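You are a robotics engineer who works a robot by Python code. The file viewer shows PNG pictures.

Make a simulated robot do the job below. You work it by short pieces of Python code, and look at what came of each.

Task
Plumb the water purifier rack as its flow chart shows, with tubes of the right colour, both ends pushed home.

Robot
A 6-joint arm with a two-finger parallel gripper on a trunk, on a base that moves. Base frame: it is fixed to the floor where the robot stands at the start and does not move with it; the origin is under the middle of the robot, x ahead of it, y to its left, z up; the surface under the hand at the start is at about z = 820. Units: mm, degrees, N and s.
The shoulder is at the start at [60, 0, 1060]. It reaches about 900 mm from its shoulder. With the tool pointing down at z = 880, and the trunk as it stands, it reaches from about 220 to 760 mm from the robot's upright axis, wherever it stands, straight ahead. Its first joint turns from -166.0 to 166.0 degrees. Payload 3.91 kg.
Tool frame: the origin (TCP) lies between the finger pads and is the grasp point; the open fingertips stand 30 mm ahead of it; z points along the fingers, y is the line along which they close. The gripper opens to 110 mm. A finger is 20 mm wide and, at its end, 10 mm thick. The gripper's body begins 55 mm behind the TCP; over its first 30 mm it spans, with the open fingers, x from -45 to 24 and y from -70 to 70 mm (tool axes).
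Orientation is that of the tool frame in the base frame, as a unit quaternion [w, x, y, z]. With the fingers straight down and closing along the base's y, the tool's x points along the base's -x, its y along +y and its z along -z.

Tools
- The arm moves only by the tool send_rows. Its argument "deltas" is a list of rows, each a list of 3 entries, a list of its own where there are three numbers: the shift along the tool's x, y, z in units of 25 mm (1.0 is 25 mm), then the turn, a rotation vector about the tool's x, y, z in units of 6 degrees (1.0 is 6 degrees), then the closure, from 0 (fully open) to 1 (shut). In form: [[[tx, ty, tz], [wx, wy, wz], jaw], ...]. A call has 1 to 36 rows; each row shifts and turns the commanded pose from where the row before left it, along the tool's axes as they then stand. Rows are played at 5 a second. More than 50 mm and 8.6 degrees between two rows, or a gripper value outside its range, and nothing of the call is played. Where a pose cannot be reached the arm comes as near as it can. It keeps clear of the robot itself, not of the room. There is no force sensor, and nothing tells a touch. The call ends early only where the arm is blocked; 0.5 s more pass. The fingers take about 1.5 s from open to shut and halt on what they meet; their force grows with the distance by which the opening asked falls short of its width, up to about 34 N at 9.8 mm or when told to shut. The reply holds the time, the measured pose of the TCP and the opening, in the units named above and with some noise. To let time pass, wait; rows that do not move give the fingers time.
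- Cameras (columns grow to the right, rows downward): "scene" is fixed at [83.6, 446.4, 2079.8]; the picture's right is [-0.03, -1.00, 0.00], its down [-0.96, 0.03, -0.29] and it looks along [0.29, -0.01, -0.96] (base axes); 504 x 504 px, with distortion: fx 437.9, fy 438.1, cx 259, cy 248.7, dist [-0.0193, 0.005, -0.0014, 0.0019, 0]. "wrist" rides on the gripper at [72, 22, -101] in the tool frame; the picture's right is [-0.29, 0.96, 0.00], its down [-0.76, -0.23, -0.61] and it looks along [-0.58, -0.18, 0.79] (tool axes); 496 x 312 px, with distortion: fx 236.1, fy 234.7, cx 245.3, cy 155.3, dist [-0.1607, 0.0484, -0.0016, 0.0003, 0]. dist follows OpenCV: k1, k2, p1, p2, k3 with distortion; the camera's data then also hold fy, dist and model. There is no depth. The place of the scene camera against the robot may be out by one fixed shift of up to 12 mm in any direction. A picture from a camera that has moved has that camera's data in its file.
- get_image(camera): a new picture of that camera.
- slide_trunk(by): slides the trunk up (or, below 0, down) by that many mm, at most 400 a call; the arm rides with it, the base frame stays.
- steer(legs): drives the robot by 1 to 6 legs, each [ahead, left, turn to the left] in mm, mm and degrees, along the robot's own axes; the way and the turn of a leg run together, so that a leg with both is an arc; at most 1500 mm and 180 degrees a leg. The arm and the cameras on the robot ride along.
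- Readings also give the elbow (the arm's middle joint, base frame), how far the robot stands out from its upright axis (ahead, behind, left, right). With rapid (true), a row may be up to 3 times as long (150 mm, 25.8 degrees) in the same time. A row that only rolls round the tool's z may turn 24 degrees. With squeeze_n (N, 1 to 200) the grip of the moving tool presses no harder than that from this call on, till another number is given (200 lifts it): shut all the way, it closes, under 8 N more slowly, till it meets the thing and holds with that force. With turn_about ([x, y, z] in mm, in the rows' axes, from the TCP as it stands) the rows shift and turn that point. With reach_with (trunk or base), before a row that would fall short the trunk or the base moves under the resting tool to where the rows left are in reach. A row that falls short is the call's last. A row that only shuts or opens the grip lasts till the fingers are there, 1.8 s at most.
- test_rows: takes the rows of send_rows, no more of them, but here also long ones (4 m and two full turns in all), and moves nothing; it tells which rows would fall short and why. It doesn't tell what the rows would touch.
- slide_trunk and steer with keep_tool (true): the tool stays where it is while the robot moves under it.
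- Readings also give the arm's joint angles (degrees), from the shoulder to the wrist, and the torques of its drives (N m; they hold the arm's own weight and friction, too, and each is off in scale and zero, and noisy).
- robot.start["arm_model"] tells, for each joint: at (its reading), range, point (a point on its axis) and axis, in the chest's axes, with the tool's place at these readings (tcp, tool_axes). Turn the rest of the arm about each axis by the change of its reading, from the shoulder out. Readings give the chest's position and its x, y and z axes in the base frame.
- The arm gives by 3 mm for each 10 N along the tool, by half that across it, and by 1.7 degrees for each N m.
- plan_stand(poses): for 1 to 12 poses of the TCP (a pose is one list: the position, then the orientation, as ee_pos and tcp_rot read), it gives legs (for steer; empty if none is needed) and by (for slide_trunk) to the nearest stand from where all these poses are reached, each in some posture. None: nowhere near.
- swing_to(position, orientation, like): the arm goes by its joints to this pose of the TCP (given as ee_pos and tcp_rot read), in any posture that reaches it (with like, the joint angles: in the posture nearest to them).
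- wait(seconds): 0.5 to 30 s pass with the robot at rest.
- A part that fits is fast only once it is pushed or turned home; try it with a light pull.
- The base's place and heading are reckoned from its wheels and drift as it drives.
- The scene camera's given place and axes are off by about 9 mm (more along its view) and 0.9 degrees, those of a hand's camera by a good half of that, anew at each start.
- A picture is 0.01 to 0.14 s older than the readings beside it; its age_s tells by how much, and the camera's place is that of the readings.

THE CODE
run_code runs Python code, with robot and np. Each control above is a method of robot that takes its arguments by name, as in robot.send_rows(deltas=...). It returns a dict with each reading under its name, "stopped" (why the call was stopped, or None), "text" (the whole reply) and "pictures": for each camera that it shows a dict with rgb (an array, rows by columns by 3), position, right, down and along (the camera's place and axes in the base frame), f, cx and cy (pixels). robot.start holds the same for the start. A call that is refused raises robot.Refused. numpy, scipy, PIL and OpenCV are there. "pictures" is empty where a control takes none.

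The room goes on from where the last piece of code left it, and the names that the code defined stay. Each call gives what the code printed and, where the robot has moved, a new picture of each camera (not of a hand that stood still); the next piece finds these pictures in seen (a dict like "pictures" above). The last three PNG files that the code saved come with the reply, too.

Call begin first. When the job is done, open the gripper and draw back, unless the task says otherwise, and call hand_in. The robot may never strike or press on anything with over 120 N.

Request:
begin()

```text
The code runs in /workdir/runs/start0.
time_s: 0.0
ee_pos: [397.7, -3.7, 999.1]
tcp_rot: [0.0, 0.0, 1.0, 0.0]
gripper_width: 109.9
joint angles: [0.6, 16.6, 0.0, 107.3, 0.0, 56.1, -0.6]
joint torques: [0.35, -8.47, -0.03, -5.19, -0.06, 0.12, -0.24]
elbow: [133.8, 0.5, 1417.2]
trunk travel left (down, up): [-500.0, 90.0]
robot x, y, heading: [-1.3, -1.8, -0.2]
stands out: [443.0, 296.0, 296.0, 296.0]
chest position: [0.5, 1.1, 1059.6]
chest axes: [[1.0, 0.0, -0.0004], [0.0, 1.0, -0.0005], [0.0004, 0.0005, 1.0]]
at 0 s; pictures: scene, wrist
```

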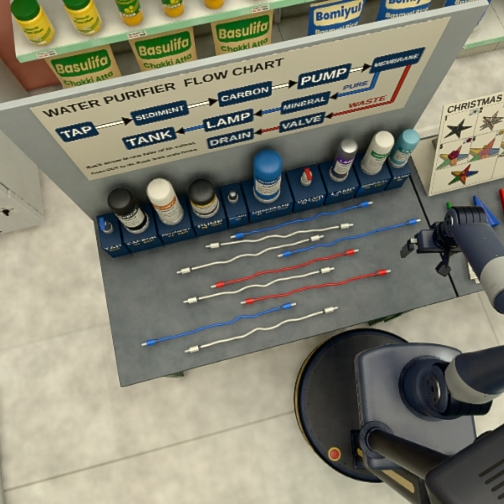

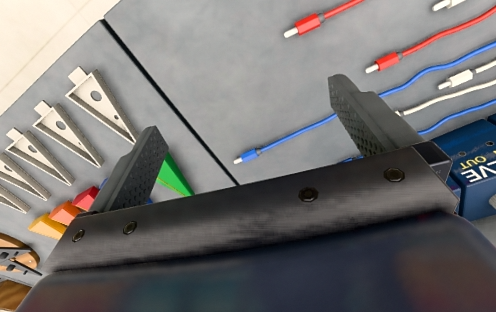

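```python
from PIL import Image
import cv2, json
s=robot.start
for k,v in s.items():
    if k!='pictures': print(k,v)
for c,p in s['pictures'].items():
    print(c,{k:v for k,v in p.items() if k!='rgb'})
im=Image.fromarray(s['pictures']['scene']['rgb'])
im.crop((20,20,460,270)).resize((1760,1000),Image.LANCZOS).save('a.png')
im.crop((80,120,460,400)).resize((1520,1120),Image.LANCZOS).save('b.png')
```

```text
stopped None
text time_s: 0.0
ee_pos: [397.7, -3.7, 999.1]
tcp_rot: [0.0, 0.0, 1.0, 0.0]
gripper_width: 109.9
joint angles: [0.6, 16.6, 0.0, 107.3, 0.0, 56.1, -0.6]
joint torques: [0.35, -8.47, -0.03, -5.19, -0.06, 0.12, -0.24]
elbow: [133.8, 0.5, 1417.2]
trunk travel left (down, up): [-500.0, 90.0]
robot x, y, heading: [-1.3, -1.8, -0.2]
stands out: [443.0, 296.0, 296.0, 296.0]
chest position: [0.5, 1.1, 1059.6]
chest axes: [[1.0, 0.0, -0.0004], [0.0, 1.0, -0.0005], [0.0004, 0.0005, 1.0]]
time_s 0.0
ee_pos [397.7, -3.7, 999.1]
tcp_rot [0.0, 0.0, 1.0, 0.0]
gripper_width 109.9
joint angles [0.6, 16.6, 0.0, 107.3, 0.0, 56.1, -0.6]
joint torques [0.35, -8.47, -0.03, -5.19, -0.06, 0.12, -0.24]
elbow [133.8, 0.5, 1417.2]
trunk travel left (down, up) [-500.0, 90.0]
robot x, y, heading [-1.3, -1.8, -0.2]
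stands out [443.0, 296.0, 296.0, 296.0]
chest position [0.5, 1.1, 1059.6]
chest axes [[1.0, 0.0, -0.0004], [0.0, 1.0, -0.0005], [0.0004, 0.0005, 1.0]]
arm_model {'at': [0.63, 16.65, 0.0, 107.26, -0.01, 56.1, -0.63], 'range': [[-164.0, 164.0], [-84.0, 118.0], [0.0, 0.0], [2.0, 152.0], [-164.0, 164.0], [-115.0, 115.0], [-172.0, 172.0]], 'point': [[59.7, -0.4, -165.4], [59.6, -0.5, 0.2], [90.8, -0.9, 104.8], [135.0, -1.5, 357.6], [207.5, -2.2, 272.7], [397.2, -4.3, 145.3], [397.2, -4.3, 75.3]], 'axis': [[0.0004, 0.0005, -1.0], [0.0111, 0.9999, 0.0005], [0.0, 0.0, 0.0], [0.0111, 0.9999, 0.0005], [0.8302, -0.0089, -0.5574], [0.011, 0.9999, 0.0004], [0.0003, 0.0004, -1.0]], 'slides': [False, False, False, False, False, False, False], 'tcp': [397.3, -4.2, -59.7], 'tool_axes': [[-1.0, 0.0, -0.0003], [0.0, 1.0, 0.0004], [0.0003, 0.0004, -1.0]]}
scene {'position': array([  83.6,  446.4, 2079.8]), 'right': array([-0.0307, -0.9995,  0.    ]), 'down': array([-0.9574,  0.0294, -0.2873]), 'along': array([ 0.2872, -0.0088, -0.9578]), 'f': 437.9, 'cx': 259.0, 'cy': 248.7, 'fy': 438.1, 'dist': array([-0.0193,  0.005 , -0.0014,  0.0019,  0.    ]), 'model': 'radial', 'age_s': 0.061}
wrist {'position': array([ 325.6,   19.5, 1099.8]), 'right': array([ 2.892e-01,  9.573e-01, -5.000e-04]), 'down': array([ 0.7605, -0.2294,  0.6075]), 'along': array([ 0.5814, -0.176 , -0.7944]), 'f': 236.1, 'cx': 245.3, 'cy': 155.3, 'fy': 234.7, 'dist': array([-0.1607,  0.0484, -0.0016,  0.0003,  0.    ]), 'model': 'radial', 'age_s': 0.035}
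at 0 s; pictures: a.png, b.png
```

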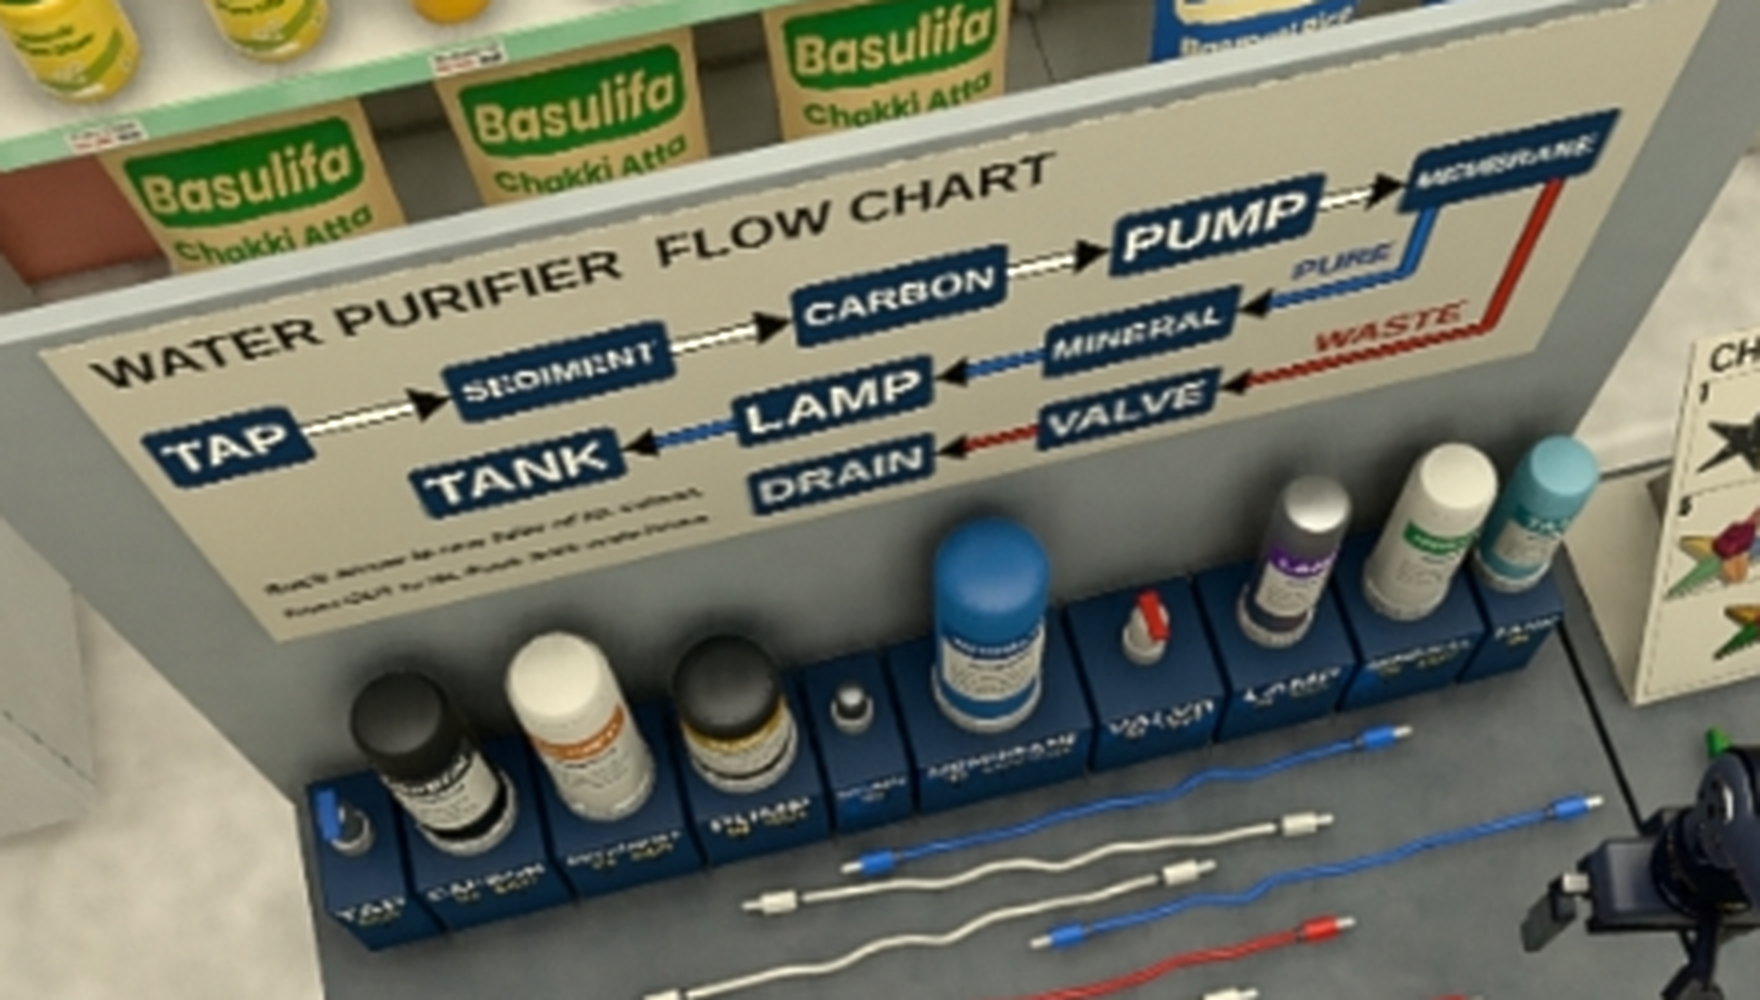

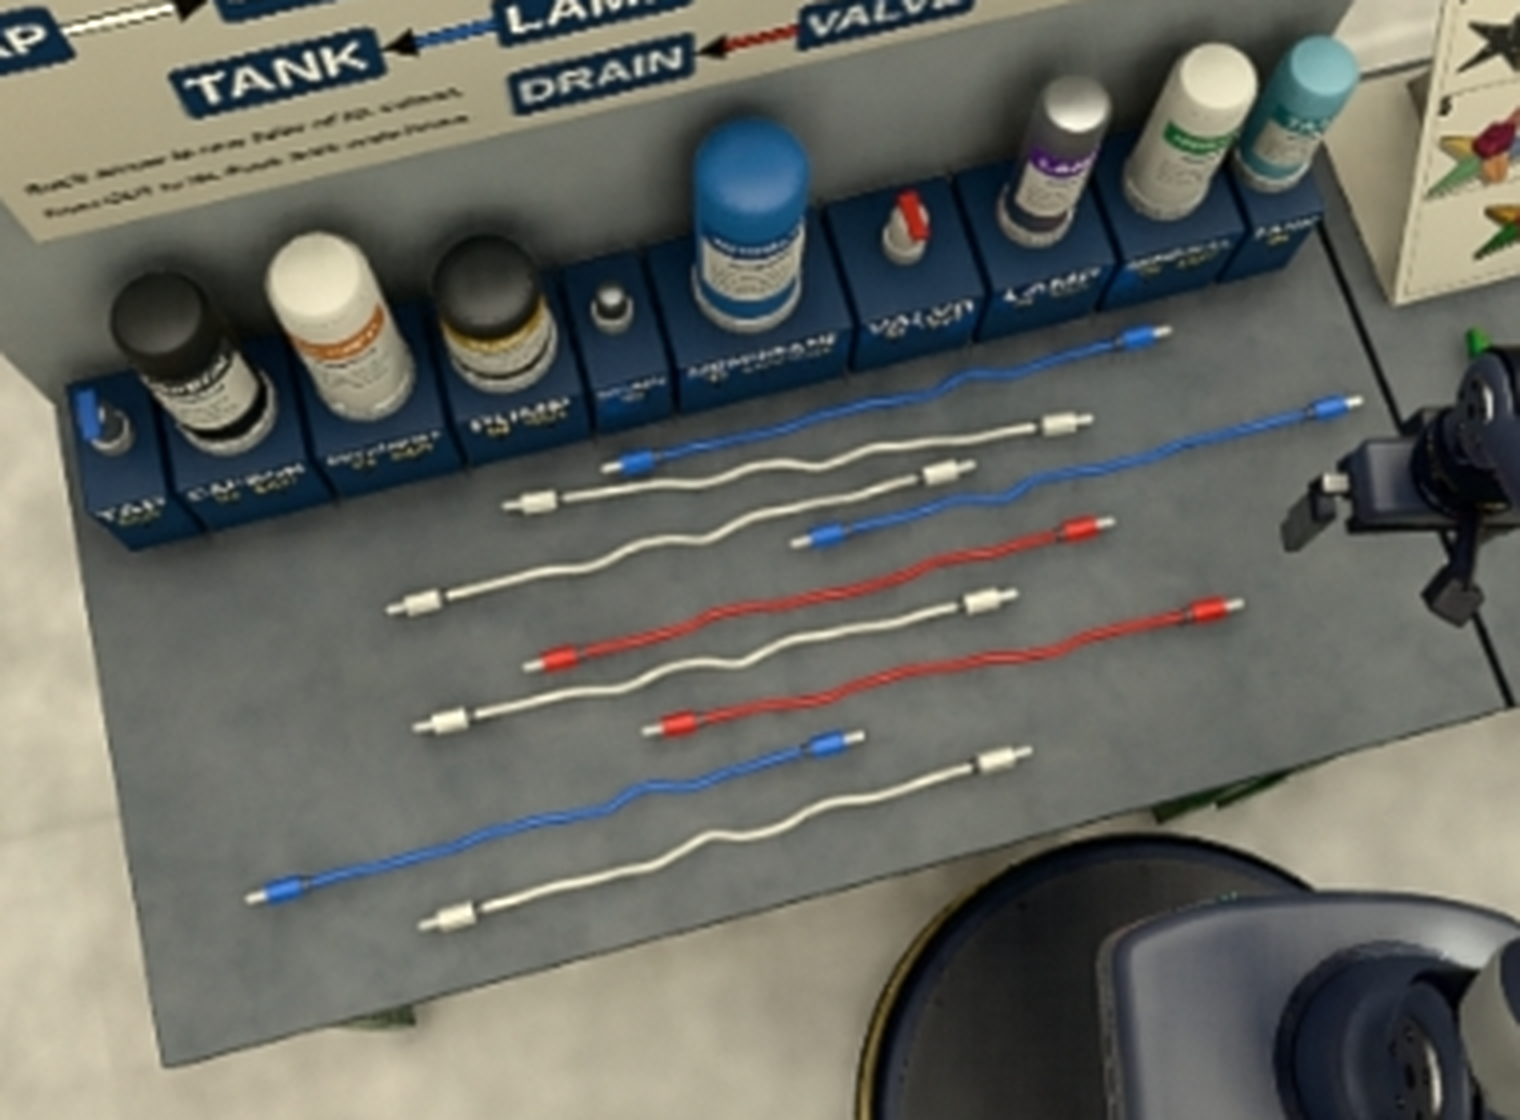

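```python
from scipy.spatial.transform import Rotation as Rot
import time
np.set_printoptions(precision=2,suppress=True,linewidth=160)
def Kof(p): return np.array([[p['f'],0,p['cx']],[0,p.get('fy',p['f']),p['cy']],[0,0,1.]])
def Rof(p):
    M=np.array([p['right'],p['down'],p['along']],float).T
    u,_,vt=np.linalg.svd(M); return u@vt
def ray(p,uv):
    uv=np.array(uv,float).reshape(-1,1,2)
    n=cv2.undistortPointsIter(uv,Kof(p),np.array(p['dist'],float),None,None,(cv2.TERM_CRITERIA_COUNT|cv2.TERM_CRITERIA_EPS,60,1e-9)).reshape(-1,2)
    d=np.c_[n,np.ones(len(n))]@Rof(p).T
    return d/np.linalg.norm(d,axis=1,keepdims=True)
def onz(p,uv,z):
    d=ray(p,uv); o=np.array(p['position'],float)
    return np.squeeze(o+d*((z-o[2])/d[:,2])[:,None])
def proj(p,X):
    X=np.array(X,float).reshape(-1,3)
    c=(X-np.array(p['position']))@Rof(p)
    uv,_=cv2.projectPoints(c,np.zeros(3),np.zeros(3),Kof(p),np.array(p['dist'],float))
    return np.squeeze(uv)
sc=s['pictures']['scene']
def b2(u,v): return (80+u/4-0.375,120+v/4-0.375)
for n,uv in dict(tabFL=(165,1067),tabFR=(1510,707),tabBL=(55,400),tabBR=(1320,225),rackL=(132,550),rackR=(1285,268)).items():
    print(n,onz(sc,b2(*uv),820))
tubes0=dict(B1=[(603,469),(1170,330)],W1=[(503,506),(1092,419)],W2=[(388,610),(974,465)],B2=[(792,543),(1362,401)],R1=[(525,667),(1113,521)],W3=[(415,728),(1016,594)],R2=[(643,732),(1242,603)],B3=[(247,900),(864,736)],W4=[(419,926),(1031,751)])
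for n,(a,b) in tubes0.items():
    A=onz(sc,b2(*a),826);B=onz(sc,b2(*b),826);print(n,A,B,np.linalg.norm(A-B))
```

```text
tabFL [ 76.46 828.38 820.  ]
tabFR [ 298.22 -137.56  820.  ]
tabBL [570.   941.72 820.  ]
tabBR [686.75 -48.54 820.  ]
rackL [448.25 874.31 820.  ]
rackR [650.65 -16.23 820.  ]
B1 [499.34 519.99 826.  ] [598.68  81.27 826.  ] 449.8186999058751
W1 [472.48 595.28 826.  ] [527.82 148.17 826.  ] 450.52721302733914
W2 [394.91 679.79 826.  ] [493.88 240.44 826.  ] 450.36525071224503
B2 [437.1  380.12 826.  ] [535.94 -59.18 826.  ] 450.27488045800203
R1 [349.17 578.75 826.  ] [446.7 139.9 826. ] 449.56318454920876
W3 [306.62 658.32 826.  ] [392.93 216.73 826.  ] 449.94445205089687
R2 [298.86 493.6  826.  ] [380.85  50.83 826.  ] 450.30084837720466
B3 [187.8  774.79 826.  ] [291.12 334.48 826.  ] 452.26800703837387
W4 [166.57 653.17 826.  ] [276.53 215.13 826.  ] 451.63332453197563
at 0 s; pictures: none, as the robot has not moved
```

```python
TH=np.radians(12.9)
U=np.array([np.cos(TH),np.sin(TH),0]);V=np.array([-np.sin(TH),np.cos(TH),0]);Z=np.array([0,0,1.])
T=np.c_[U,V,Z]
def t_(X): return np.array(X)@T
def w_(x): return np.array(x)@T.T
for n,uv in dict(tabFL=(165,1067),tabFR=(1510,707),tabBL=(55,400),tabBR=(1320,225),rackL=(132,550),rackR=(1285,268)).items():
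    print(n,t_(onz(sc,b2(*uv),820)))
for uv in [(413,1022),(345,1025),(1158,818),(1220,805),(1285,772)]:
    print([t_(onz(sc,b2(*uv),z)) for z in (0,100,400)])
for n,(a,b) in tubes0.items():
    A=onz(sc,b2(*a),826);B=onz(sc,b2(*b),826);print(n,t_(A),t_(B))
im.crop((140,290,470,500)).resize((1650,1050),Image.LANCZOS).save('a.png')
Image.fromarray(s['pictures']['wrist']['rgb']).resize((1488,936),Image.LANCZOS).save('b.png')
```

```text
tabFL [259.47 790.4  820.  ]
tabFR [ 259.98 -200.67  820.  ]
tabBL [765.86 790.7  820.  ]
tabBR [ 658.58 -200.64  820.  ]
rackL [632.12 752.17 820.  ]
rackR [ 630.61 -161.08  820.  ]
[array([288.32, 749.18,   0.  ]), array([283.17, 733.18, 100.  ]), array([267.71, 685.19, 400.  ])]
[array([304.55, 825.42,   0.  ]), array([298.62, 805.76, 100.  ]), array([280.82, 746.77, 400.  ])]
[array([ 293.52, -149.88,    0.  ]), array([ 288.12, -122.64,  100.  ]), array([271.91, -40.95, 400.  ])]
[array([ 289.34, -225.73,    0.  ]), array([ 284.14, -194.85,  100.  ]), array([ 268.53, -102.22,  400.  ])]
[array([ 306.64, -313.48,    0.  ]), array([ 300.6 , -278.39,  100.  ]), array([ 282.5 , -173.09,  400.  ])]
B1 [602.83 395.38 826.  ] [601.71 -54.43 826.  ]
W1 [593.45 474.78 826.  ] [547.58  26.59 826.  ]
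W2 [536.7  574.47 826.  ] [535.09 124.11 826.  ]
B2 [510.93 272.94 826.  ] [ 509.2  -177.33  826.  ]
R1 [469.56 486.19 826.  ] [466.66  36.64 826.  ]
W3 [445.85 573.25 826.  ] [431.4  123.53 826.  ]
R2 [401.52 414.42 826.  ] [382.59 -35.48 826.  ]
B3 [356.04 713.31 826.  ] [358.45 261.05 826.  ]
W4 [308.18 599.5  826.  ] [317.58 147.97 826.  ]
at 0 s; pictures: a.png, b.png
```

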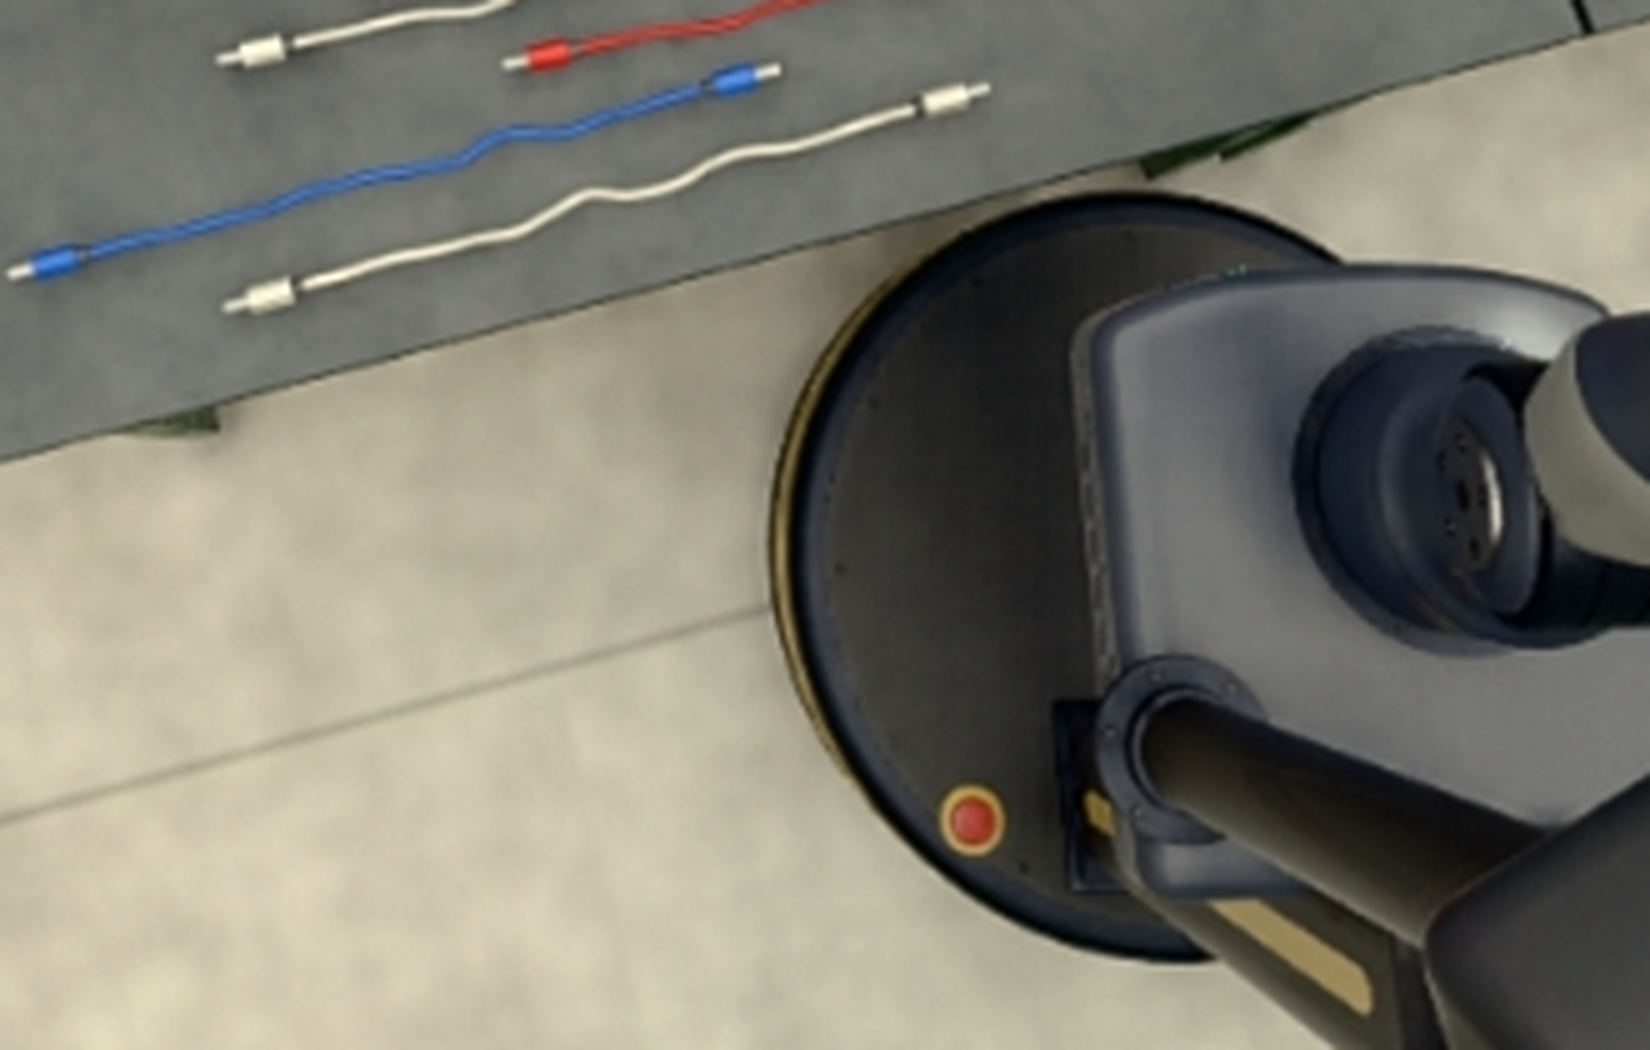

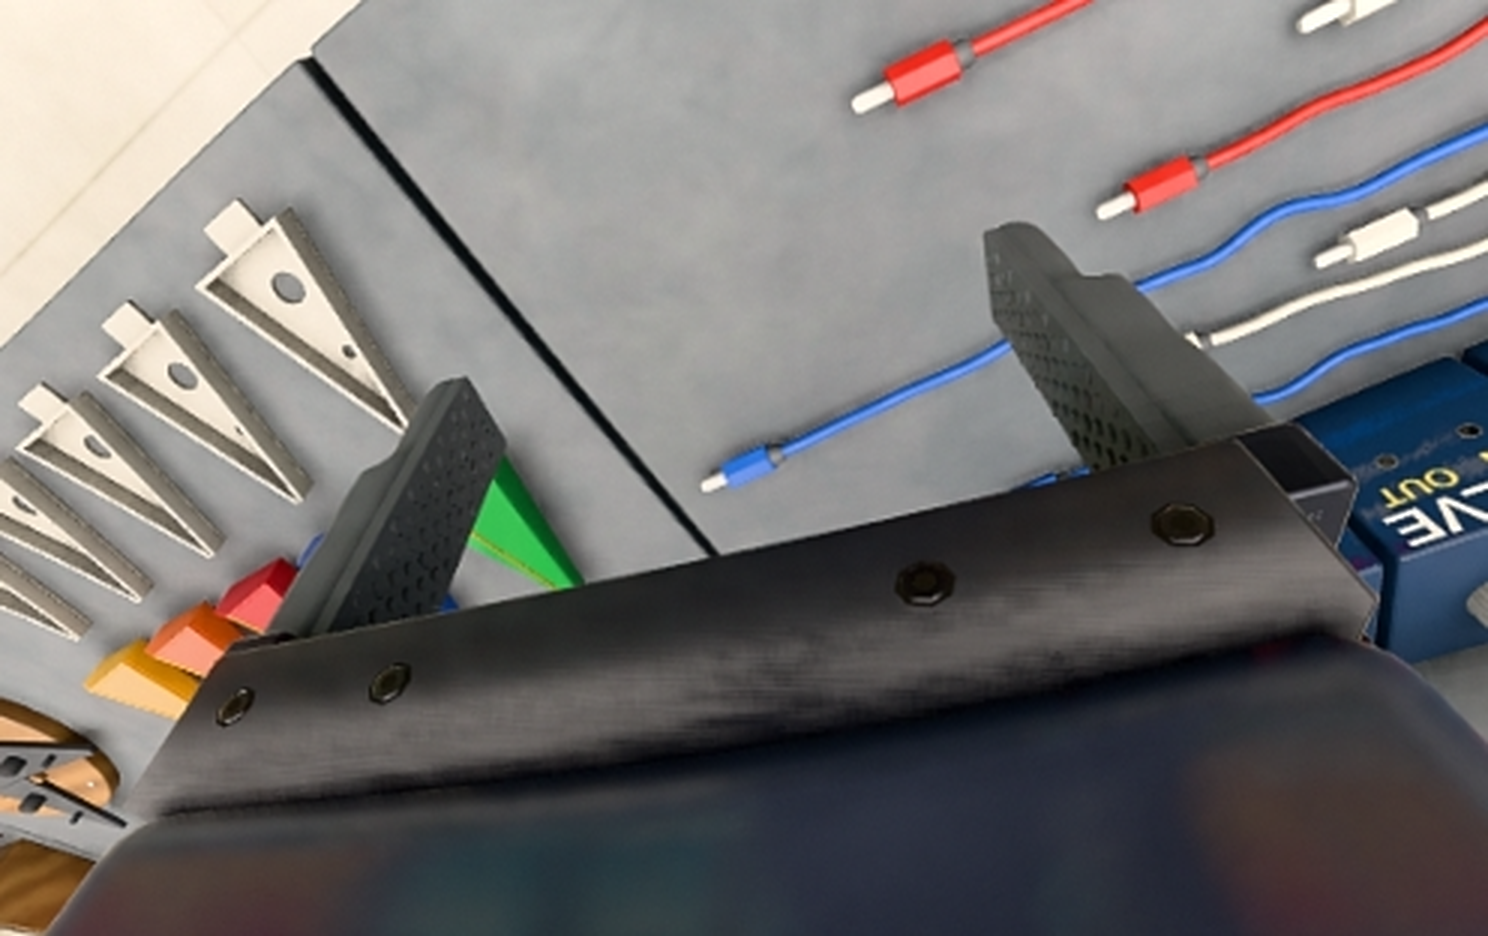

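```python
r=robot.steer(legs=[[-20,0,0],[0,0,13.1],[0,296,0]])
print(r['text'])
```

```text
time_s: 3.3
ee_pos: [301.5, 372.3, 1000.9]
tcp_rot: [0.0, -0.117, 0.993, 0.0]
gripper_width: 109.9
joint angles: [0.7, 16.7, 0.0, 107.3, 0.0, 56.1, -0.7]
joint torques: [-0.38, -8.4, 0.22, -5.01, -0.09, 0.13, -0.25]
elbow: [46.8, 310.7, 1416.1]
trunk travel left (down, up): [-500.0, 90.0]
robot x, y, heading: [-88.9, 279.8, 13.5]
stands out: [443.0, 296.0, 296.0, 296.0]
chest position: [-86.6, 282.7, 1060.0]
chest axes: [[0.9721, 0.2347, -0.0004], [-0.2347, 0.9721, 0.0], [0.0004, 0.0001, 1.0]]
at 3 s; pictures: scene, wrist
```

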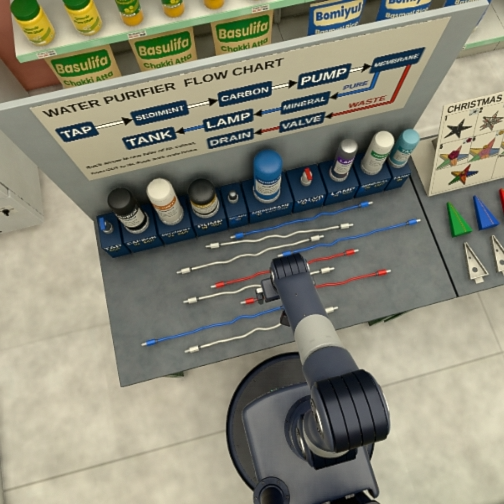

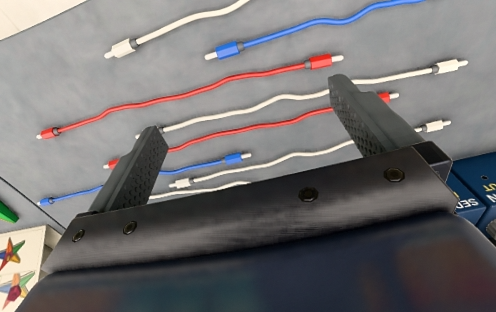

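```python
R0=np.diag([-1.,1,-1])
def ori(pitch=0,yaw=0,roll=0):
    return Rot.from_euler('z',yaw,degrees=True).as_matrix()@Rot.from_euler('x',roll,degrees=True).as_matrix()@Rot.from_euler('y',-pitch,degrees=True).as_matrix()@R0
def q2R(q): return Rot.from_quat([q[1],q[2],q[3],q[0]]).as_matrix()
def R2q(R):
    q=Rot.from_matrix(R).as_quat(); return [float(q[3]),float(q[0]),float(q[1]),float(q[2])]
ST={'jaw':0.0}
def upd(r):
    ST['r']=r; ST['p']=t_(r['ee_pos']); ST['R']=T.T@q2R(r['tcp_rot']); ST['w']=r['gripper_width']
    return r
upd(r); ST['cp']=ST['p'].copy(); ST['cR']=ST['R'].copy()
def mkrows(p0,Ra,p1,Rb,jaw,step=35,astep=7.5,nmin=1):
    rv=Rot.from_matrix(Ra.T@Rb).as_rotvec()
    ang=np.degrees(np.linalg.norm(rv)); d=np.array(p1,float)-p0
    n=int(max(nmin,np.ceil(np.linalg.norm(d)/step),np.ceil(ang/astep)))
    rows=[];R=Ra.copy()
    dR=Rot.from_rotvec(rv/n).as_matrix()
    for i in range(n):
        rows.append([list(map(float,R.T@d/n/25)),list(map(float,np.degrees(rv)/n/6)),float(jaw)])
        R=R@dR
    return rows
def send(rows,**kw):
    for i in range(0,len(rows),36):
        r=upd(robot.send_rows(deltas=rows[i:i+36],**kw))
        if r['stopped']:
            print('STOPPED',r['stopped']); ST['cp']=ST['p'].copy(); ST['cR']=ST['R'].copy(); return r
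    return r
def err():
    return ST['p']-ST['cp'], np.degrees(Rot.from_matrix(ST['R']@ST['cR'].T).as_rotvec())
def path(wps,jaw=None,step=35,astep=7.5,**kw):
    if jaw is not None: ST['jaw']=jaw
    rows=[];p=ST['cp'];R=ST['cR']
    for wp in wps:
        p1=np.array(wp[0],float) if wp[0] is not None else p; R1=wp[1] if len(wp)>1 and wp[1] is not None else R
        rows+=mkrows(p,R,p1,R1,ST['jaw'],wp[2] if len(wp)>2 else step,astep); p,R=p1,R1
    ST['cp']=p;ST['cR']=R
    return send(rows,**kw)
def goto(p=None,R=None,**kw): return path([(p,R)],**kw)
def test(p,R):
    rows=mkrows(ST['cp'],ST['cR'],np.array(p,float),R,ST['jaw'],200,30)
    return robot.test_rows(deltas=rows)['text']
def stat():
    e=err();r=ST['r'];print('p',ST['p'],'err',e[0],e[1],'w',ST['w'],'J',r['joint angles'],'t',r['time_s'])
def snap(cam='wrist'):
    r=robot.get_image(camera=cam); upd(r); p=dict(r['pictures'][cam]); p['tp']=ST['p'].copy(); p['tR']=ST['R'].copy(); p['w']=ST['w']; return p
def show(p,name='a.png',k=3,rot=True,box=None):
    im=Image.fromarray(p['rgb'])
    if box: im=im.crop(box)
    im=im.resize((im.width*k,im.height*k),Image.BICUBIC)
    if rot: im=im.rotate(180)
    im.save(name)
print(test([500,300,930],ori(50)))
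r=goto([500,300,930],ori(50)); stat(); print(r.keys(), r['pictures'].keys())
p1=snap(); show(p1)
```

```text
every row is in reach
p [498.75 299.92 931.5 ] err [-1.25 -0.08  1.5 ] [0.08 0.22 0.3 ] w 109.9 J [0.1, 34.3, 0.0, 119.2, 0.6, -23.2, -0.3] t 5.8
dict_keys(['stopped', 'text', 'time_s', 'ee_pos', 'tcp_rot', 'gripper_width', 'joint angles', 'joint torques', 'elbow', "joints allow a turn about the tool's z of", 'trunk travel left (down, up)', 'robot x, y, heading', 'stands out', 'chest position', 'chest axes', 'pictures']) dict_keys([])
Traceback (most recent call last):
  File "code5", line 55, in <module>
    p1=snap(); show(p1)
  File "code5", line 46, in snap
    r=robot.get_image(camera=cam); upd(r); p=dict(r['pictures'][cam]); p['tp']=ST['p'].copy(); p['tR']=ST['R'].copy(); p['w']=ST['w']; return p
                                   ~~~^^^
  File "code5", line 10, in upd
    ST['r']=r; ST['p']=t_(r['ee_pos']); ST['R']=T.T@q2R(r['tcp_rot']); ST['w']=r['gripper_width']
                          ~^^^^^^^^^^
KeyError: 'ee_pos'
at 6 s; pictures: scene, wrist
```

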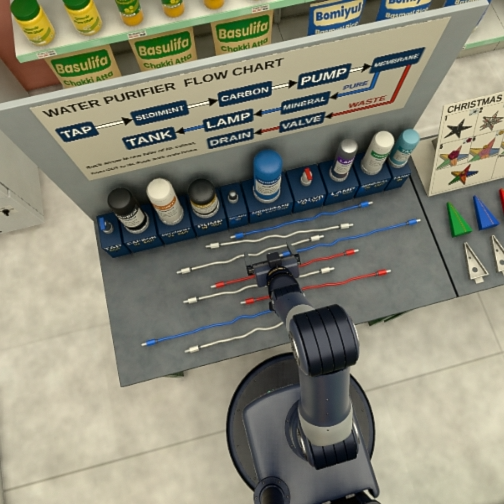

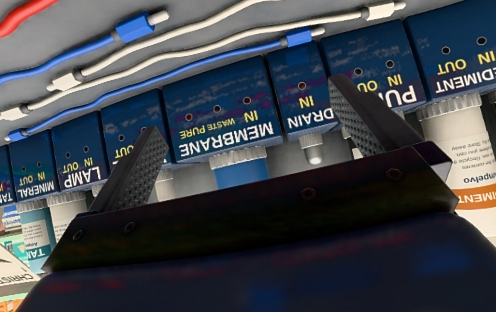

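```python
def cam2tool(p):
    # camera data in table frame
    return t_(p['position']), T.T@Rof(p)
def snap(cam='wrist'):
    r=robot.get_image(camera=cam); p=dict(r['pictures'][cam]); p['tp']=ST['p'].copy(); p['tR']=ST['R'].copy(); p['w']=ST['w']; ST['ri']=r; return p
p1=snap(); show(p1); print(ST['ri']['text']); print({k:v for k,v in p1.items() if k!='rgb'})
print(ST['r']['text'])
```

```text
taken
{'position': array([292.7, 398.5, 940.2]), 'right': array([-0.03,  0.97,  0.22]), 'down': array([ 0.08, -0.22,  0.97]), 'along': array([ 1.  ,  0.05, -0.07]), 'f': 236.1, 'cx': 245.3, 'cy': 155.3, 'fy': 234.7, 'dist': array([-0.16,  0.05, -0.  ,  0.  ,  0.  ]), 'model': 'radial', 'age_s': 0.036, 'tp': array([498.75, 299.92, 931.5 ]), 'tR': array([[-0.65, -0.01,  0.76],
       [-0.  ,  1.  ,  0.  ],
       [-0.76,  0.  , -0.65]]), 'w': 109.9}
taken
at 6 s; pictures: a.png
```

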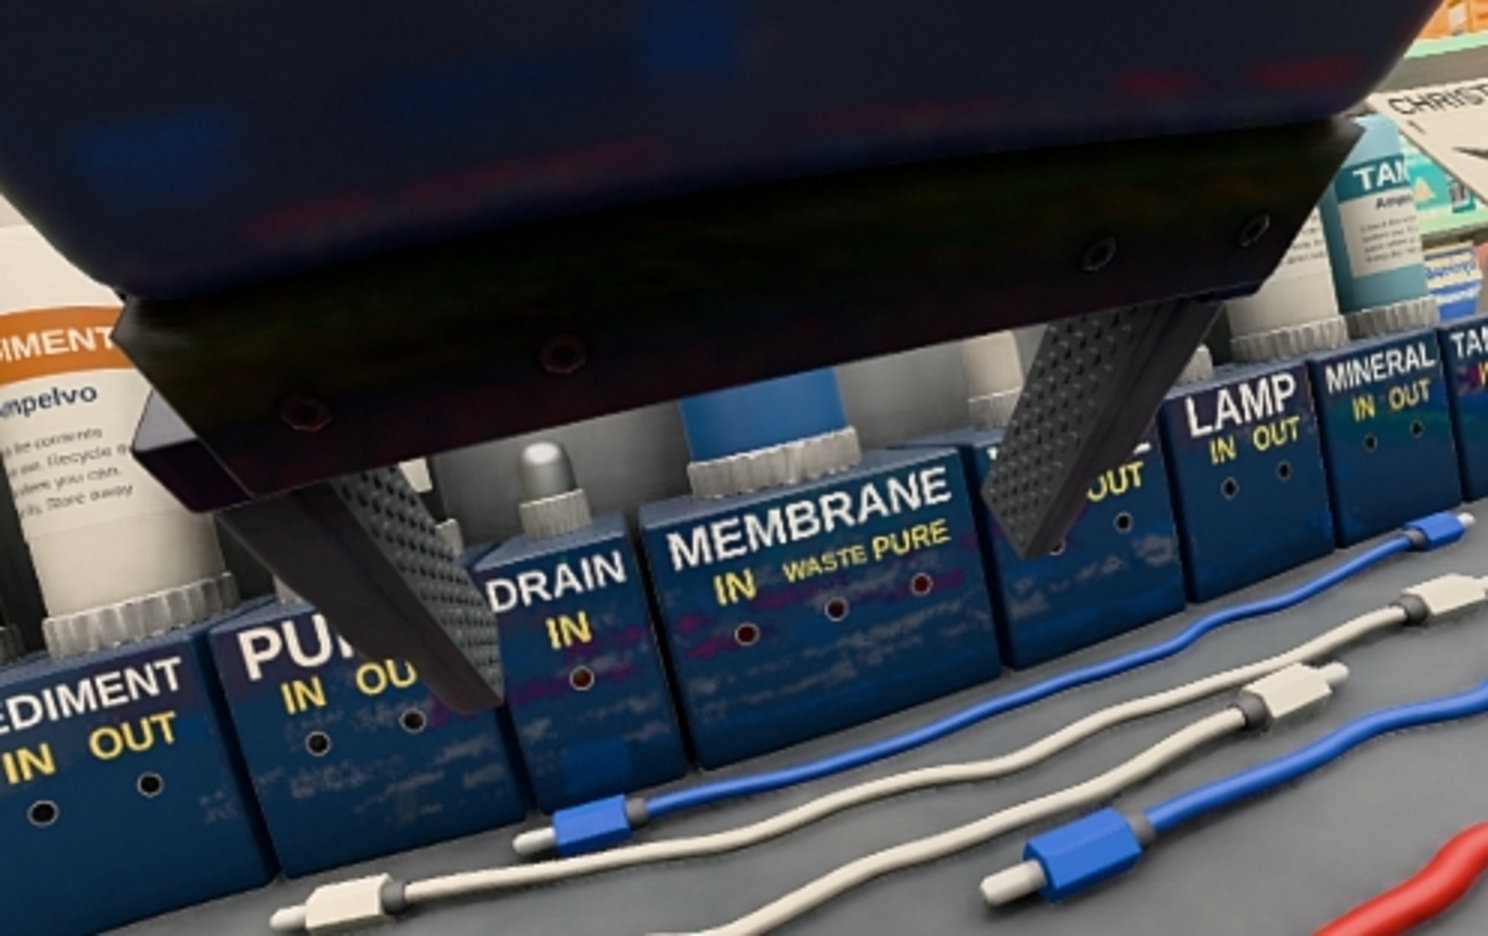

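```python
from scipy.optimize import least_squares
AM=s['arm_model']
def fk(q,r=None):
    r=r or ST['r']
    M=np.eye(4)
    for i in range(7):
        a=np.array(AM['axis'][i],float)
        if np.linalg.norm(a)<.5: continue
        a/=np.linalg.norm(a); pt=np.array(AM['point'][i])
        Rr=Rot.from_rotvec(a*np.radians(q[i]-AM['at'][i])).as_matrix()
        A=np.eye(4);A[:3,:3]=Rr;A[:3,3]=pt-Rr@pt; M=M@A
    C=np.array(r['chest axes']).T; c=np.array(r['chest position'])
    p=c+C@(M[:3,:3]@np.array(AM['tcp'])+M[:3,3]); R=C@M[:3,:3]@np.array(AM['tool_axes']).T
    return t_(p),T.T@R
def ik(p,R,q0=None,dbase=(0,0,0)):
    q0=np.array(q0 if q0 is not None else ST['r']['joint angles'],float)
    def f(q):
        P,Q=fk(q); return np.r_[P+np.array(dbase)-p,200*Rot.from_matrix(Q@R.T).as_rotvec(),q[2]]
    o=least_squares(f,q0); return o.x.round(0),round(o.cost,2)
print(fk(ST['r']['joint angles'])[0],ST['p'])
L=[]
for i in range(6):
    r=upd(robot.wait(seconds=0.5)); L.append(np.r_[ST['p'],err()[1],ST['w'],r['joint angles'],r['joint torques']])
print(np.array(L))
for dz in (0,-100,-160):
  for v in (-130,100,296,720):
    print(dz,v,ik(np.array([605,v,900]),ori(18),[0,40,0,90,0,40,0],(0,0,dz)))
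print(t_(onz(sc,(400,343),860)))
def onu(p,uv,u):
    d=ray(p,uv)@T;o=t_(p['position']); return np.squeeze(o+d*((u-o[0])/d[:,0])[:,None])
def a2(x,y,k=3): return ((1488-1-x+.5)/k-.5,(936-1-y+.5)/k-.5)
for xy in [(42,812),(149,784),(317,743),(413,719),(581,678),(746,634),(836,608),(921,583),(1123,521),(1230,487),(1283,470),(1370,442),(1416,428),(700,768),(1000,670),(645,530),(958,452)]:
    print(xy,onu(p1,a2(*xy),631))
```

```text
Traceback (most recent call last):
  File "code7", line 21, in <module>
    print(fk(ST['r']['joint angles'])[0],ST['p'])
             ~~~~~~~^^^^^^^^^^^^^^^^
KeyError: 'joint angles'
at 6 s; pictures: none, as the robot has not moved
```

```python
L=[]
for i in range(6):
    r=upd(robot.wait(seconds=0.5)); L.append(np.r_[ST['p'],err()[1],ST['w'],r['joint angles'],r['joint torques']])
print(np.array(L))
print(fk(ST['r']['joint angles'])[0],ST['p'])
for dz in (0,-100,-160):
  for v in (-130,100,296,720):
    print(dz,v,ik(np.array([605,v,900]),ori(18),[0,40,0,90,0,40,0],(0,0,dz)))
print(t_(onz(sc,(400,343),860)))
def onu(p,uv,u):
    d=ray(p,uv)@T;o=t_(p['position']); return np.squeeze(o+d*((u-o[0])/d[:,0])[:,None])
def a2(x,y,k=3): return ((1488-1-x+.5)/k-.5,(936-1-y+.5)/k-.5)
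for xy in [(42,812),(149,784),(317,743),(413,719),(581,678),(746,634),(836,608),(921,583),(1123,521),(1230,487),(1283,470),(1370,442),(1416,428),(700,768),(1000,670),(645,530),(958,452)]:
    print(xy,onu(p1,a2(*xy),631))
```

```text
[[498.84 299.9  931.5   -0.01   0.38   0.25 109.9    0.1   34.3    0.   119.2    0.6  -23.2   -0.3    0.26 -11.08  -0.01  -3.53  -0.07  -0.7   -0.22]
 [498.87 300.   931.5    0.03   0.22   0.41 109.9    0.    34.3    0.   119.2    0.6  -23.2   -0.3    0.31 -11.3    0.28  -3.16  -0.07  -0.73  -0.22]
 [498.87 300.   931.5    0.09   0.37   0.3  109.9    0.    34.3    0.   119.2    0.6  -23.2   -0.3    0.11 -11.49   0.19  -3.19  -0.08  -0.67  -0.21]
 [498.87 300.   931.5   -0.03   0.23   0.26 109.9    0.    34.3    0.   119.2    0.6  -23.2   -0.3    0.08 -11.34   0.14  -3.16  -0.04  -0.71  -0.2 ]
 [498.87 300.   931.5   -0.03   0.23   0.26 109.9    0.    34.3    0.   119.2    0.6  -23.2   -0.3    0.01 -11.33  -0.08  -3.01  -0.06  -0.65  -0.25]
 [498.87 300.   931.5   -0.03   0.23   0.26 109.9    0.    34.3    0.   119.2    0.6  -23.2   -0.3   -0.01 -11.31   0.36  -3.25  -0.06  -0.69  -0.24]]
[498.24 300.02 931.02] [498.87 300.   931.5 ]
0 -130 (array([ 41.,  72.,   0.,  30.,  13.,  64., -45.]), np.float64(0.0))
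0 100 (array([ 22.,  53.,   0.,  70.,  10.,  41., -28.]), np.float64(0.0))
0 296 (array([ 1., 49., -0., 79., -0., 35.,  0.]), np.float64(0.0))
0 720 (array([-39.,  72.,   0.,  31., -13.,  64.,  45.]), np.float64(0.0))
-100 -130 (array([ 41.,  67.,   0.,  24.,  12.,  76., -42.]), np.float64(0.0))
-100 100 (array([ 22.,  45.,  -0.,  66.,   8.,  53., -25.]), np.float64(0.0))
-100 296 (array([ 1., 40., -0., 75., -0., 48.,  0.]), np.float64(0.0))
-100 720 (array([-39.,  67.,   0.,  24., -12.,  75.,  42.]), np.float64(0.0))
-160 -130 (array([ 41.,  67.,  -0.,  14.,  12.,  85., -40.]), np.float64(0.0))
-160 100 (array([ 22.,  41.,  -0.,  61.,   7.,  61., -24.]), np.float64(0.0))
-160 296 (array([ 1., 36.,  0., 70., -0., 56.,  0.]), np.float64(0.0))
-160 720 (array([-39.,  66.,   0.,  15., -12.,  85.,  40.]), np.float64(0.0))
[176.71  19.06 860.  ]
(42, 812) [631.   553.63 861.34]
(149, 784) [631.   517.76 861.08]
(317, 743) [631.   454.9  861.11]
(413, 719) [631.   418.64 861.46]
(581, 678) [631.   356.21 861.09]
(746, 634) [631.   293.55 861.07]
(836, 608) [631.   257.53 861.36]
(921, 583) [631.   221.56 861.5 ]
(1123, 521) [631.   123.56 861.66]
(1230, 487) [631.    60.68 861.57]
(1283, 470) [631.    25.76 861.5 ]
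(1370, 442) [631.   -37.16 861.5 ]
(1416, 428) [631.   -72.61 861.28]
(700, 768) [631.   322.52 814.45]
(1000, 670) [631.   194.55 815.72]
(645, 530) [631.   320.69 908.54]
(958, 452) [631.   195.04 908.64]
at 9 s; pictures: scene, wrist
```

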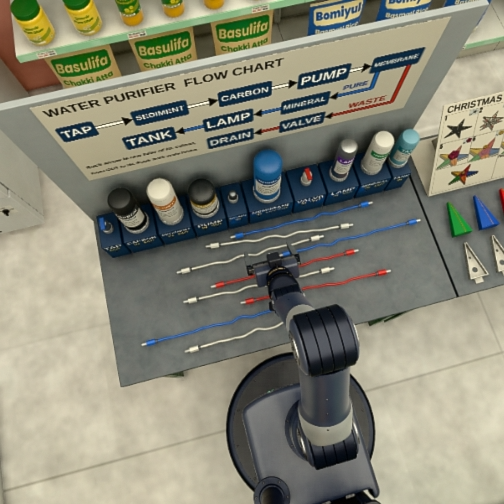

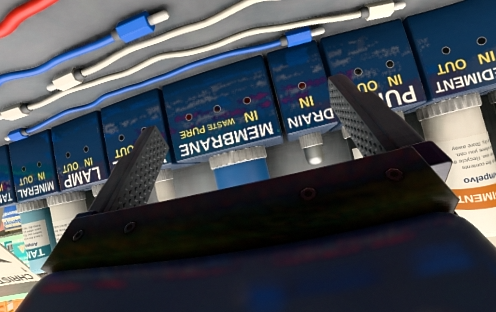

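```python
SV=[p1]
poses=[([540,300,915],ori(40)),([560,450,910],ori(25,0)),([540,560,920],ori(35,15)),([560,680,910],ori(22,0)),([530,620,940],ori(30,-25)),([560,400,915],ori(18,-20)),([565,280,905],ori(15,0)),([540,180,930],ori(15,25))]
for P,R in poses:
    goto(P,R); upd(robot.wait(seconds=0.5)); stat(); SV.append(snap())
def sheet(L,name='a.png',cols=3,k=1,rot=True):
    ims=[(p['rgb'] if isinstance(p,dict) else p) for p in L]
    if rot: ims=[i[::-1,::-1] for i in ims]
    if k!=1: ims=[cv2.resize(np.ascontiguousarray(i),None,fx=k,fy=k,interpolation=cv2.INTER_CUBIC) for i in ims]
    h=max(i.shape[0] for i in ims);w=max(i.shape[1] for i in ims);rows=-(-len(ims)//cols)
    S=np.zeros((rows*h,cols*w,3),np.uint8)
    for n,i in enumerate(ims): S[n//cols*h:n//cols*h+i.shape[0],n%cols*w:n%cols*w+i.shape[1]]=i
    Image.fromarray(S).save(name)
sheet(SV)
```

```text
p [537.82 300.31 914.  ] err [-2.18  0.31 -1.  ] [-0.27  0.13  0.31] w 109.9 J [0.1, 38.1, 0.0, 107.3, 3.4, -5.4, -3.3] t 10.2
p [539.36 321.81 912.3 ] err [ -20.64 -128.19    2.3 ] [  0.29 -12.99   0.51] w 109.9 J [-3.2, 38.4, 0.0, 105.6, 44.3, -2.8, -41.4] t 12.1
p [518.83 433.31 919.8 ] err [ -21.17 -126.69   -0.2 ] [  0.23 -13.28   0.44] w 109.9 J [-16.6, 38.7, 0.0, 111.1, 11.9, -17.9, -12.2] t 14.1
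p [539.4  552.22 913.4 ] err [ -20.6  -127.78    3.4 ] [  0.06 -13.16   0.35] w 109.9 J [-33.1, 45.4, 0.0, 88.5, 129.0, -23.9, -103.2] t 16.1
p [503.64 491.06 935.3 ] err [ -26.36 -128.94   -4.7 ] [  0.53 -13.04   0.57] w 109.9 J [-34.6, 39.5, 0.0, 99.0, 109.4, -34.3, -60.2] t 18.4
p [540.36 274.7  916.5 ] err [ -19.64 -125.3     1.5 ] [  0.11 -13.09   0.58] w 109.9 J [0.9, 37.7, 0.0, 101.0, 153.2, -12.4, -135.2] t 20.8
p [540.49 245.23 913.4 ] err [-24.51 -34.77   8.4 ] [  0.61 -15.73 -14.94] w 109.9 J [5.3, 38.4, 0.0, 100.6, 165.1, -11.0, -155.3] t 21.8
p [535.3  238.72 913.2 ] err [ -4.7   58.72 -16.8 ] [  3.28 -15.78 -38.14] w 109.9 J [6.2, 37.9, 0.0, 101.8, 165.0, -9.8, -157.8] t 22.8
at 23 s; pictures: scene, wrist, a.png
```

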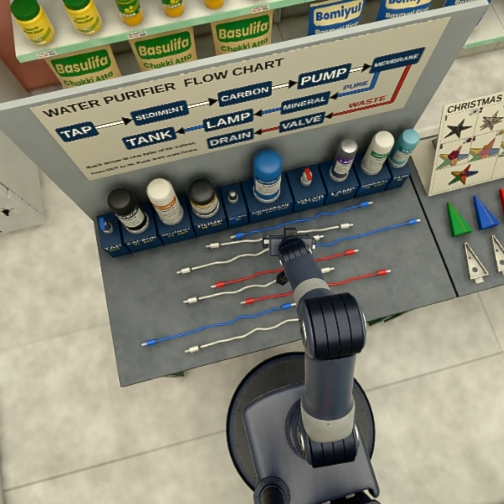

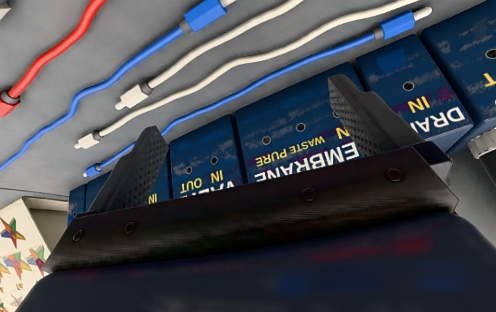

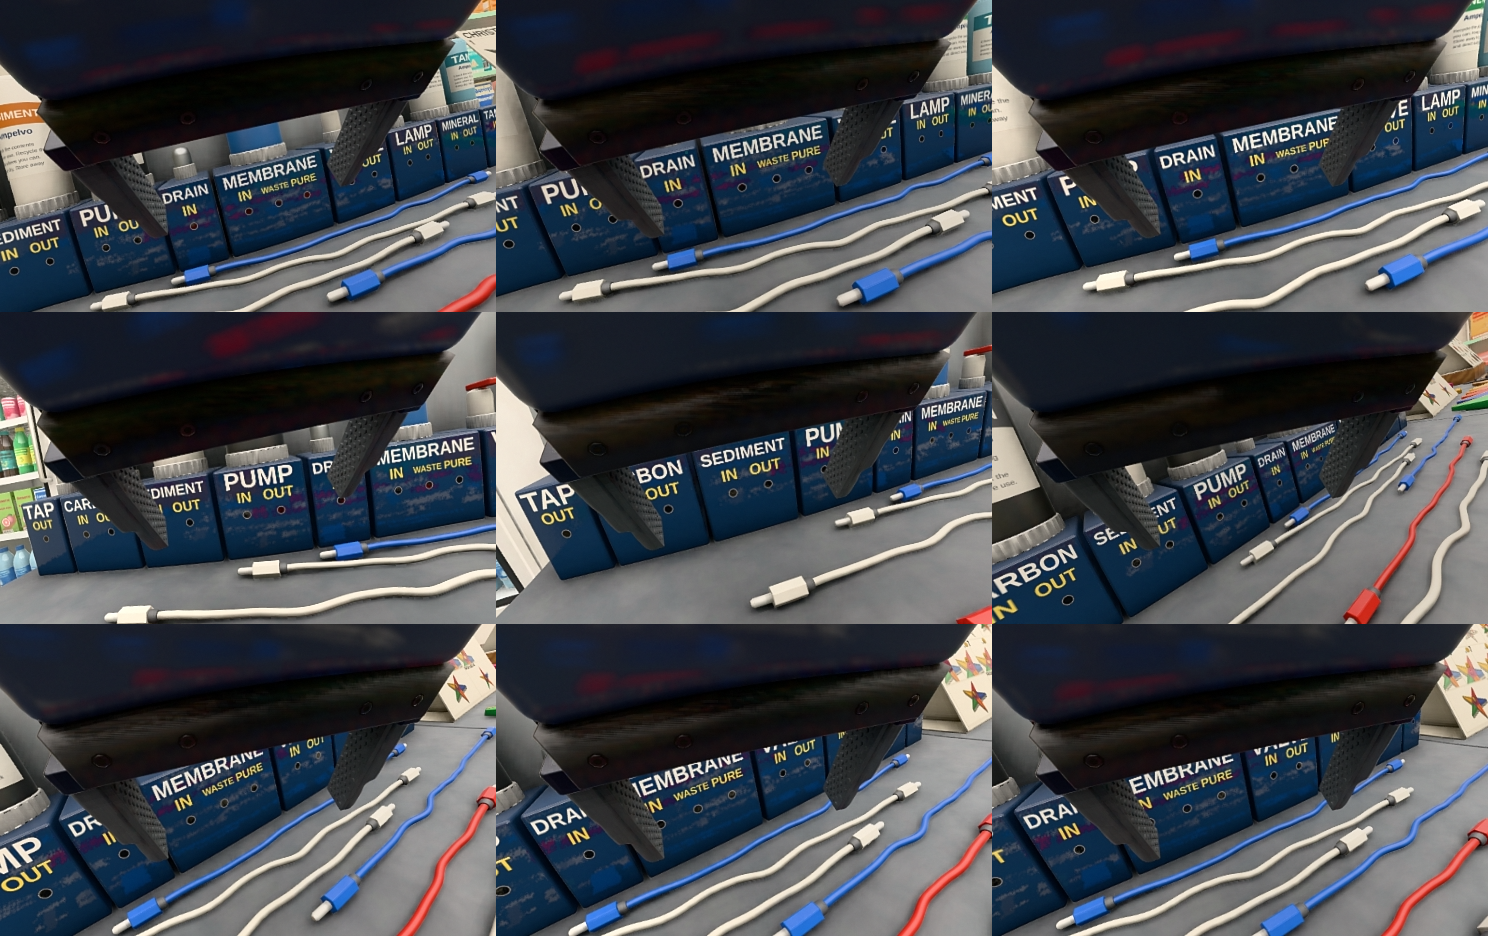

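```python
def sync():
    ST['cp']=ST['p'].copy(); ST['cR']=ST['R'].copy()
sync()
print(test(ST['p']+[-60,0,60],ST['R']))
r=goto(ST['p']+[-60,0,60]); print(r['text']); stat()
```

```text
every row is in reach
time_s: 24.0
ee_pos: [408.6, 340.2, 971.9]
tcp_rot: [0.27, 0.007, 0.963, 0.002]
gripper_width: 109.9
joint angles: [6.0, 23.4, 0.0, 111.5, 164.0, -14.4, -157.1]
joint torques: [-0.14, -10.27, -0.16, -4.84, -0.18, 0.7, -0.2]
elbow: [87.0, 313.4, 1408.1]
joints allow a turn about the tool's z of: [0.0, 0.0]
trunk travel left (down, up): [-500.0, 90.0]
robot x, y, heading: [-88.9, 279.7, 13.5]
stands out: [535.0, 296.0, 296.0, 296.0]
chest position: [-87.6, 283.1, 1060.3]
chest axes: [[0.9721, 0.2347, -0.0006], [-0.2347, 0.9721, -0.0004], [0.0005, 0.0005, 1.0]]
p [474.24 240.39 971.9 ] err [-1.07  1.68 -1.3 ] [-1.28 -0.29 -0.45] w 109.9 J [6.0, 23.4, 0.0, 111.5, 164.0, -14.4, -157.1] t 24.0
at 24 s; pictures: scene, wrist
```

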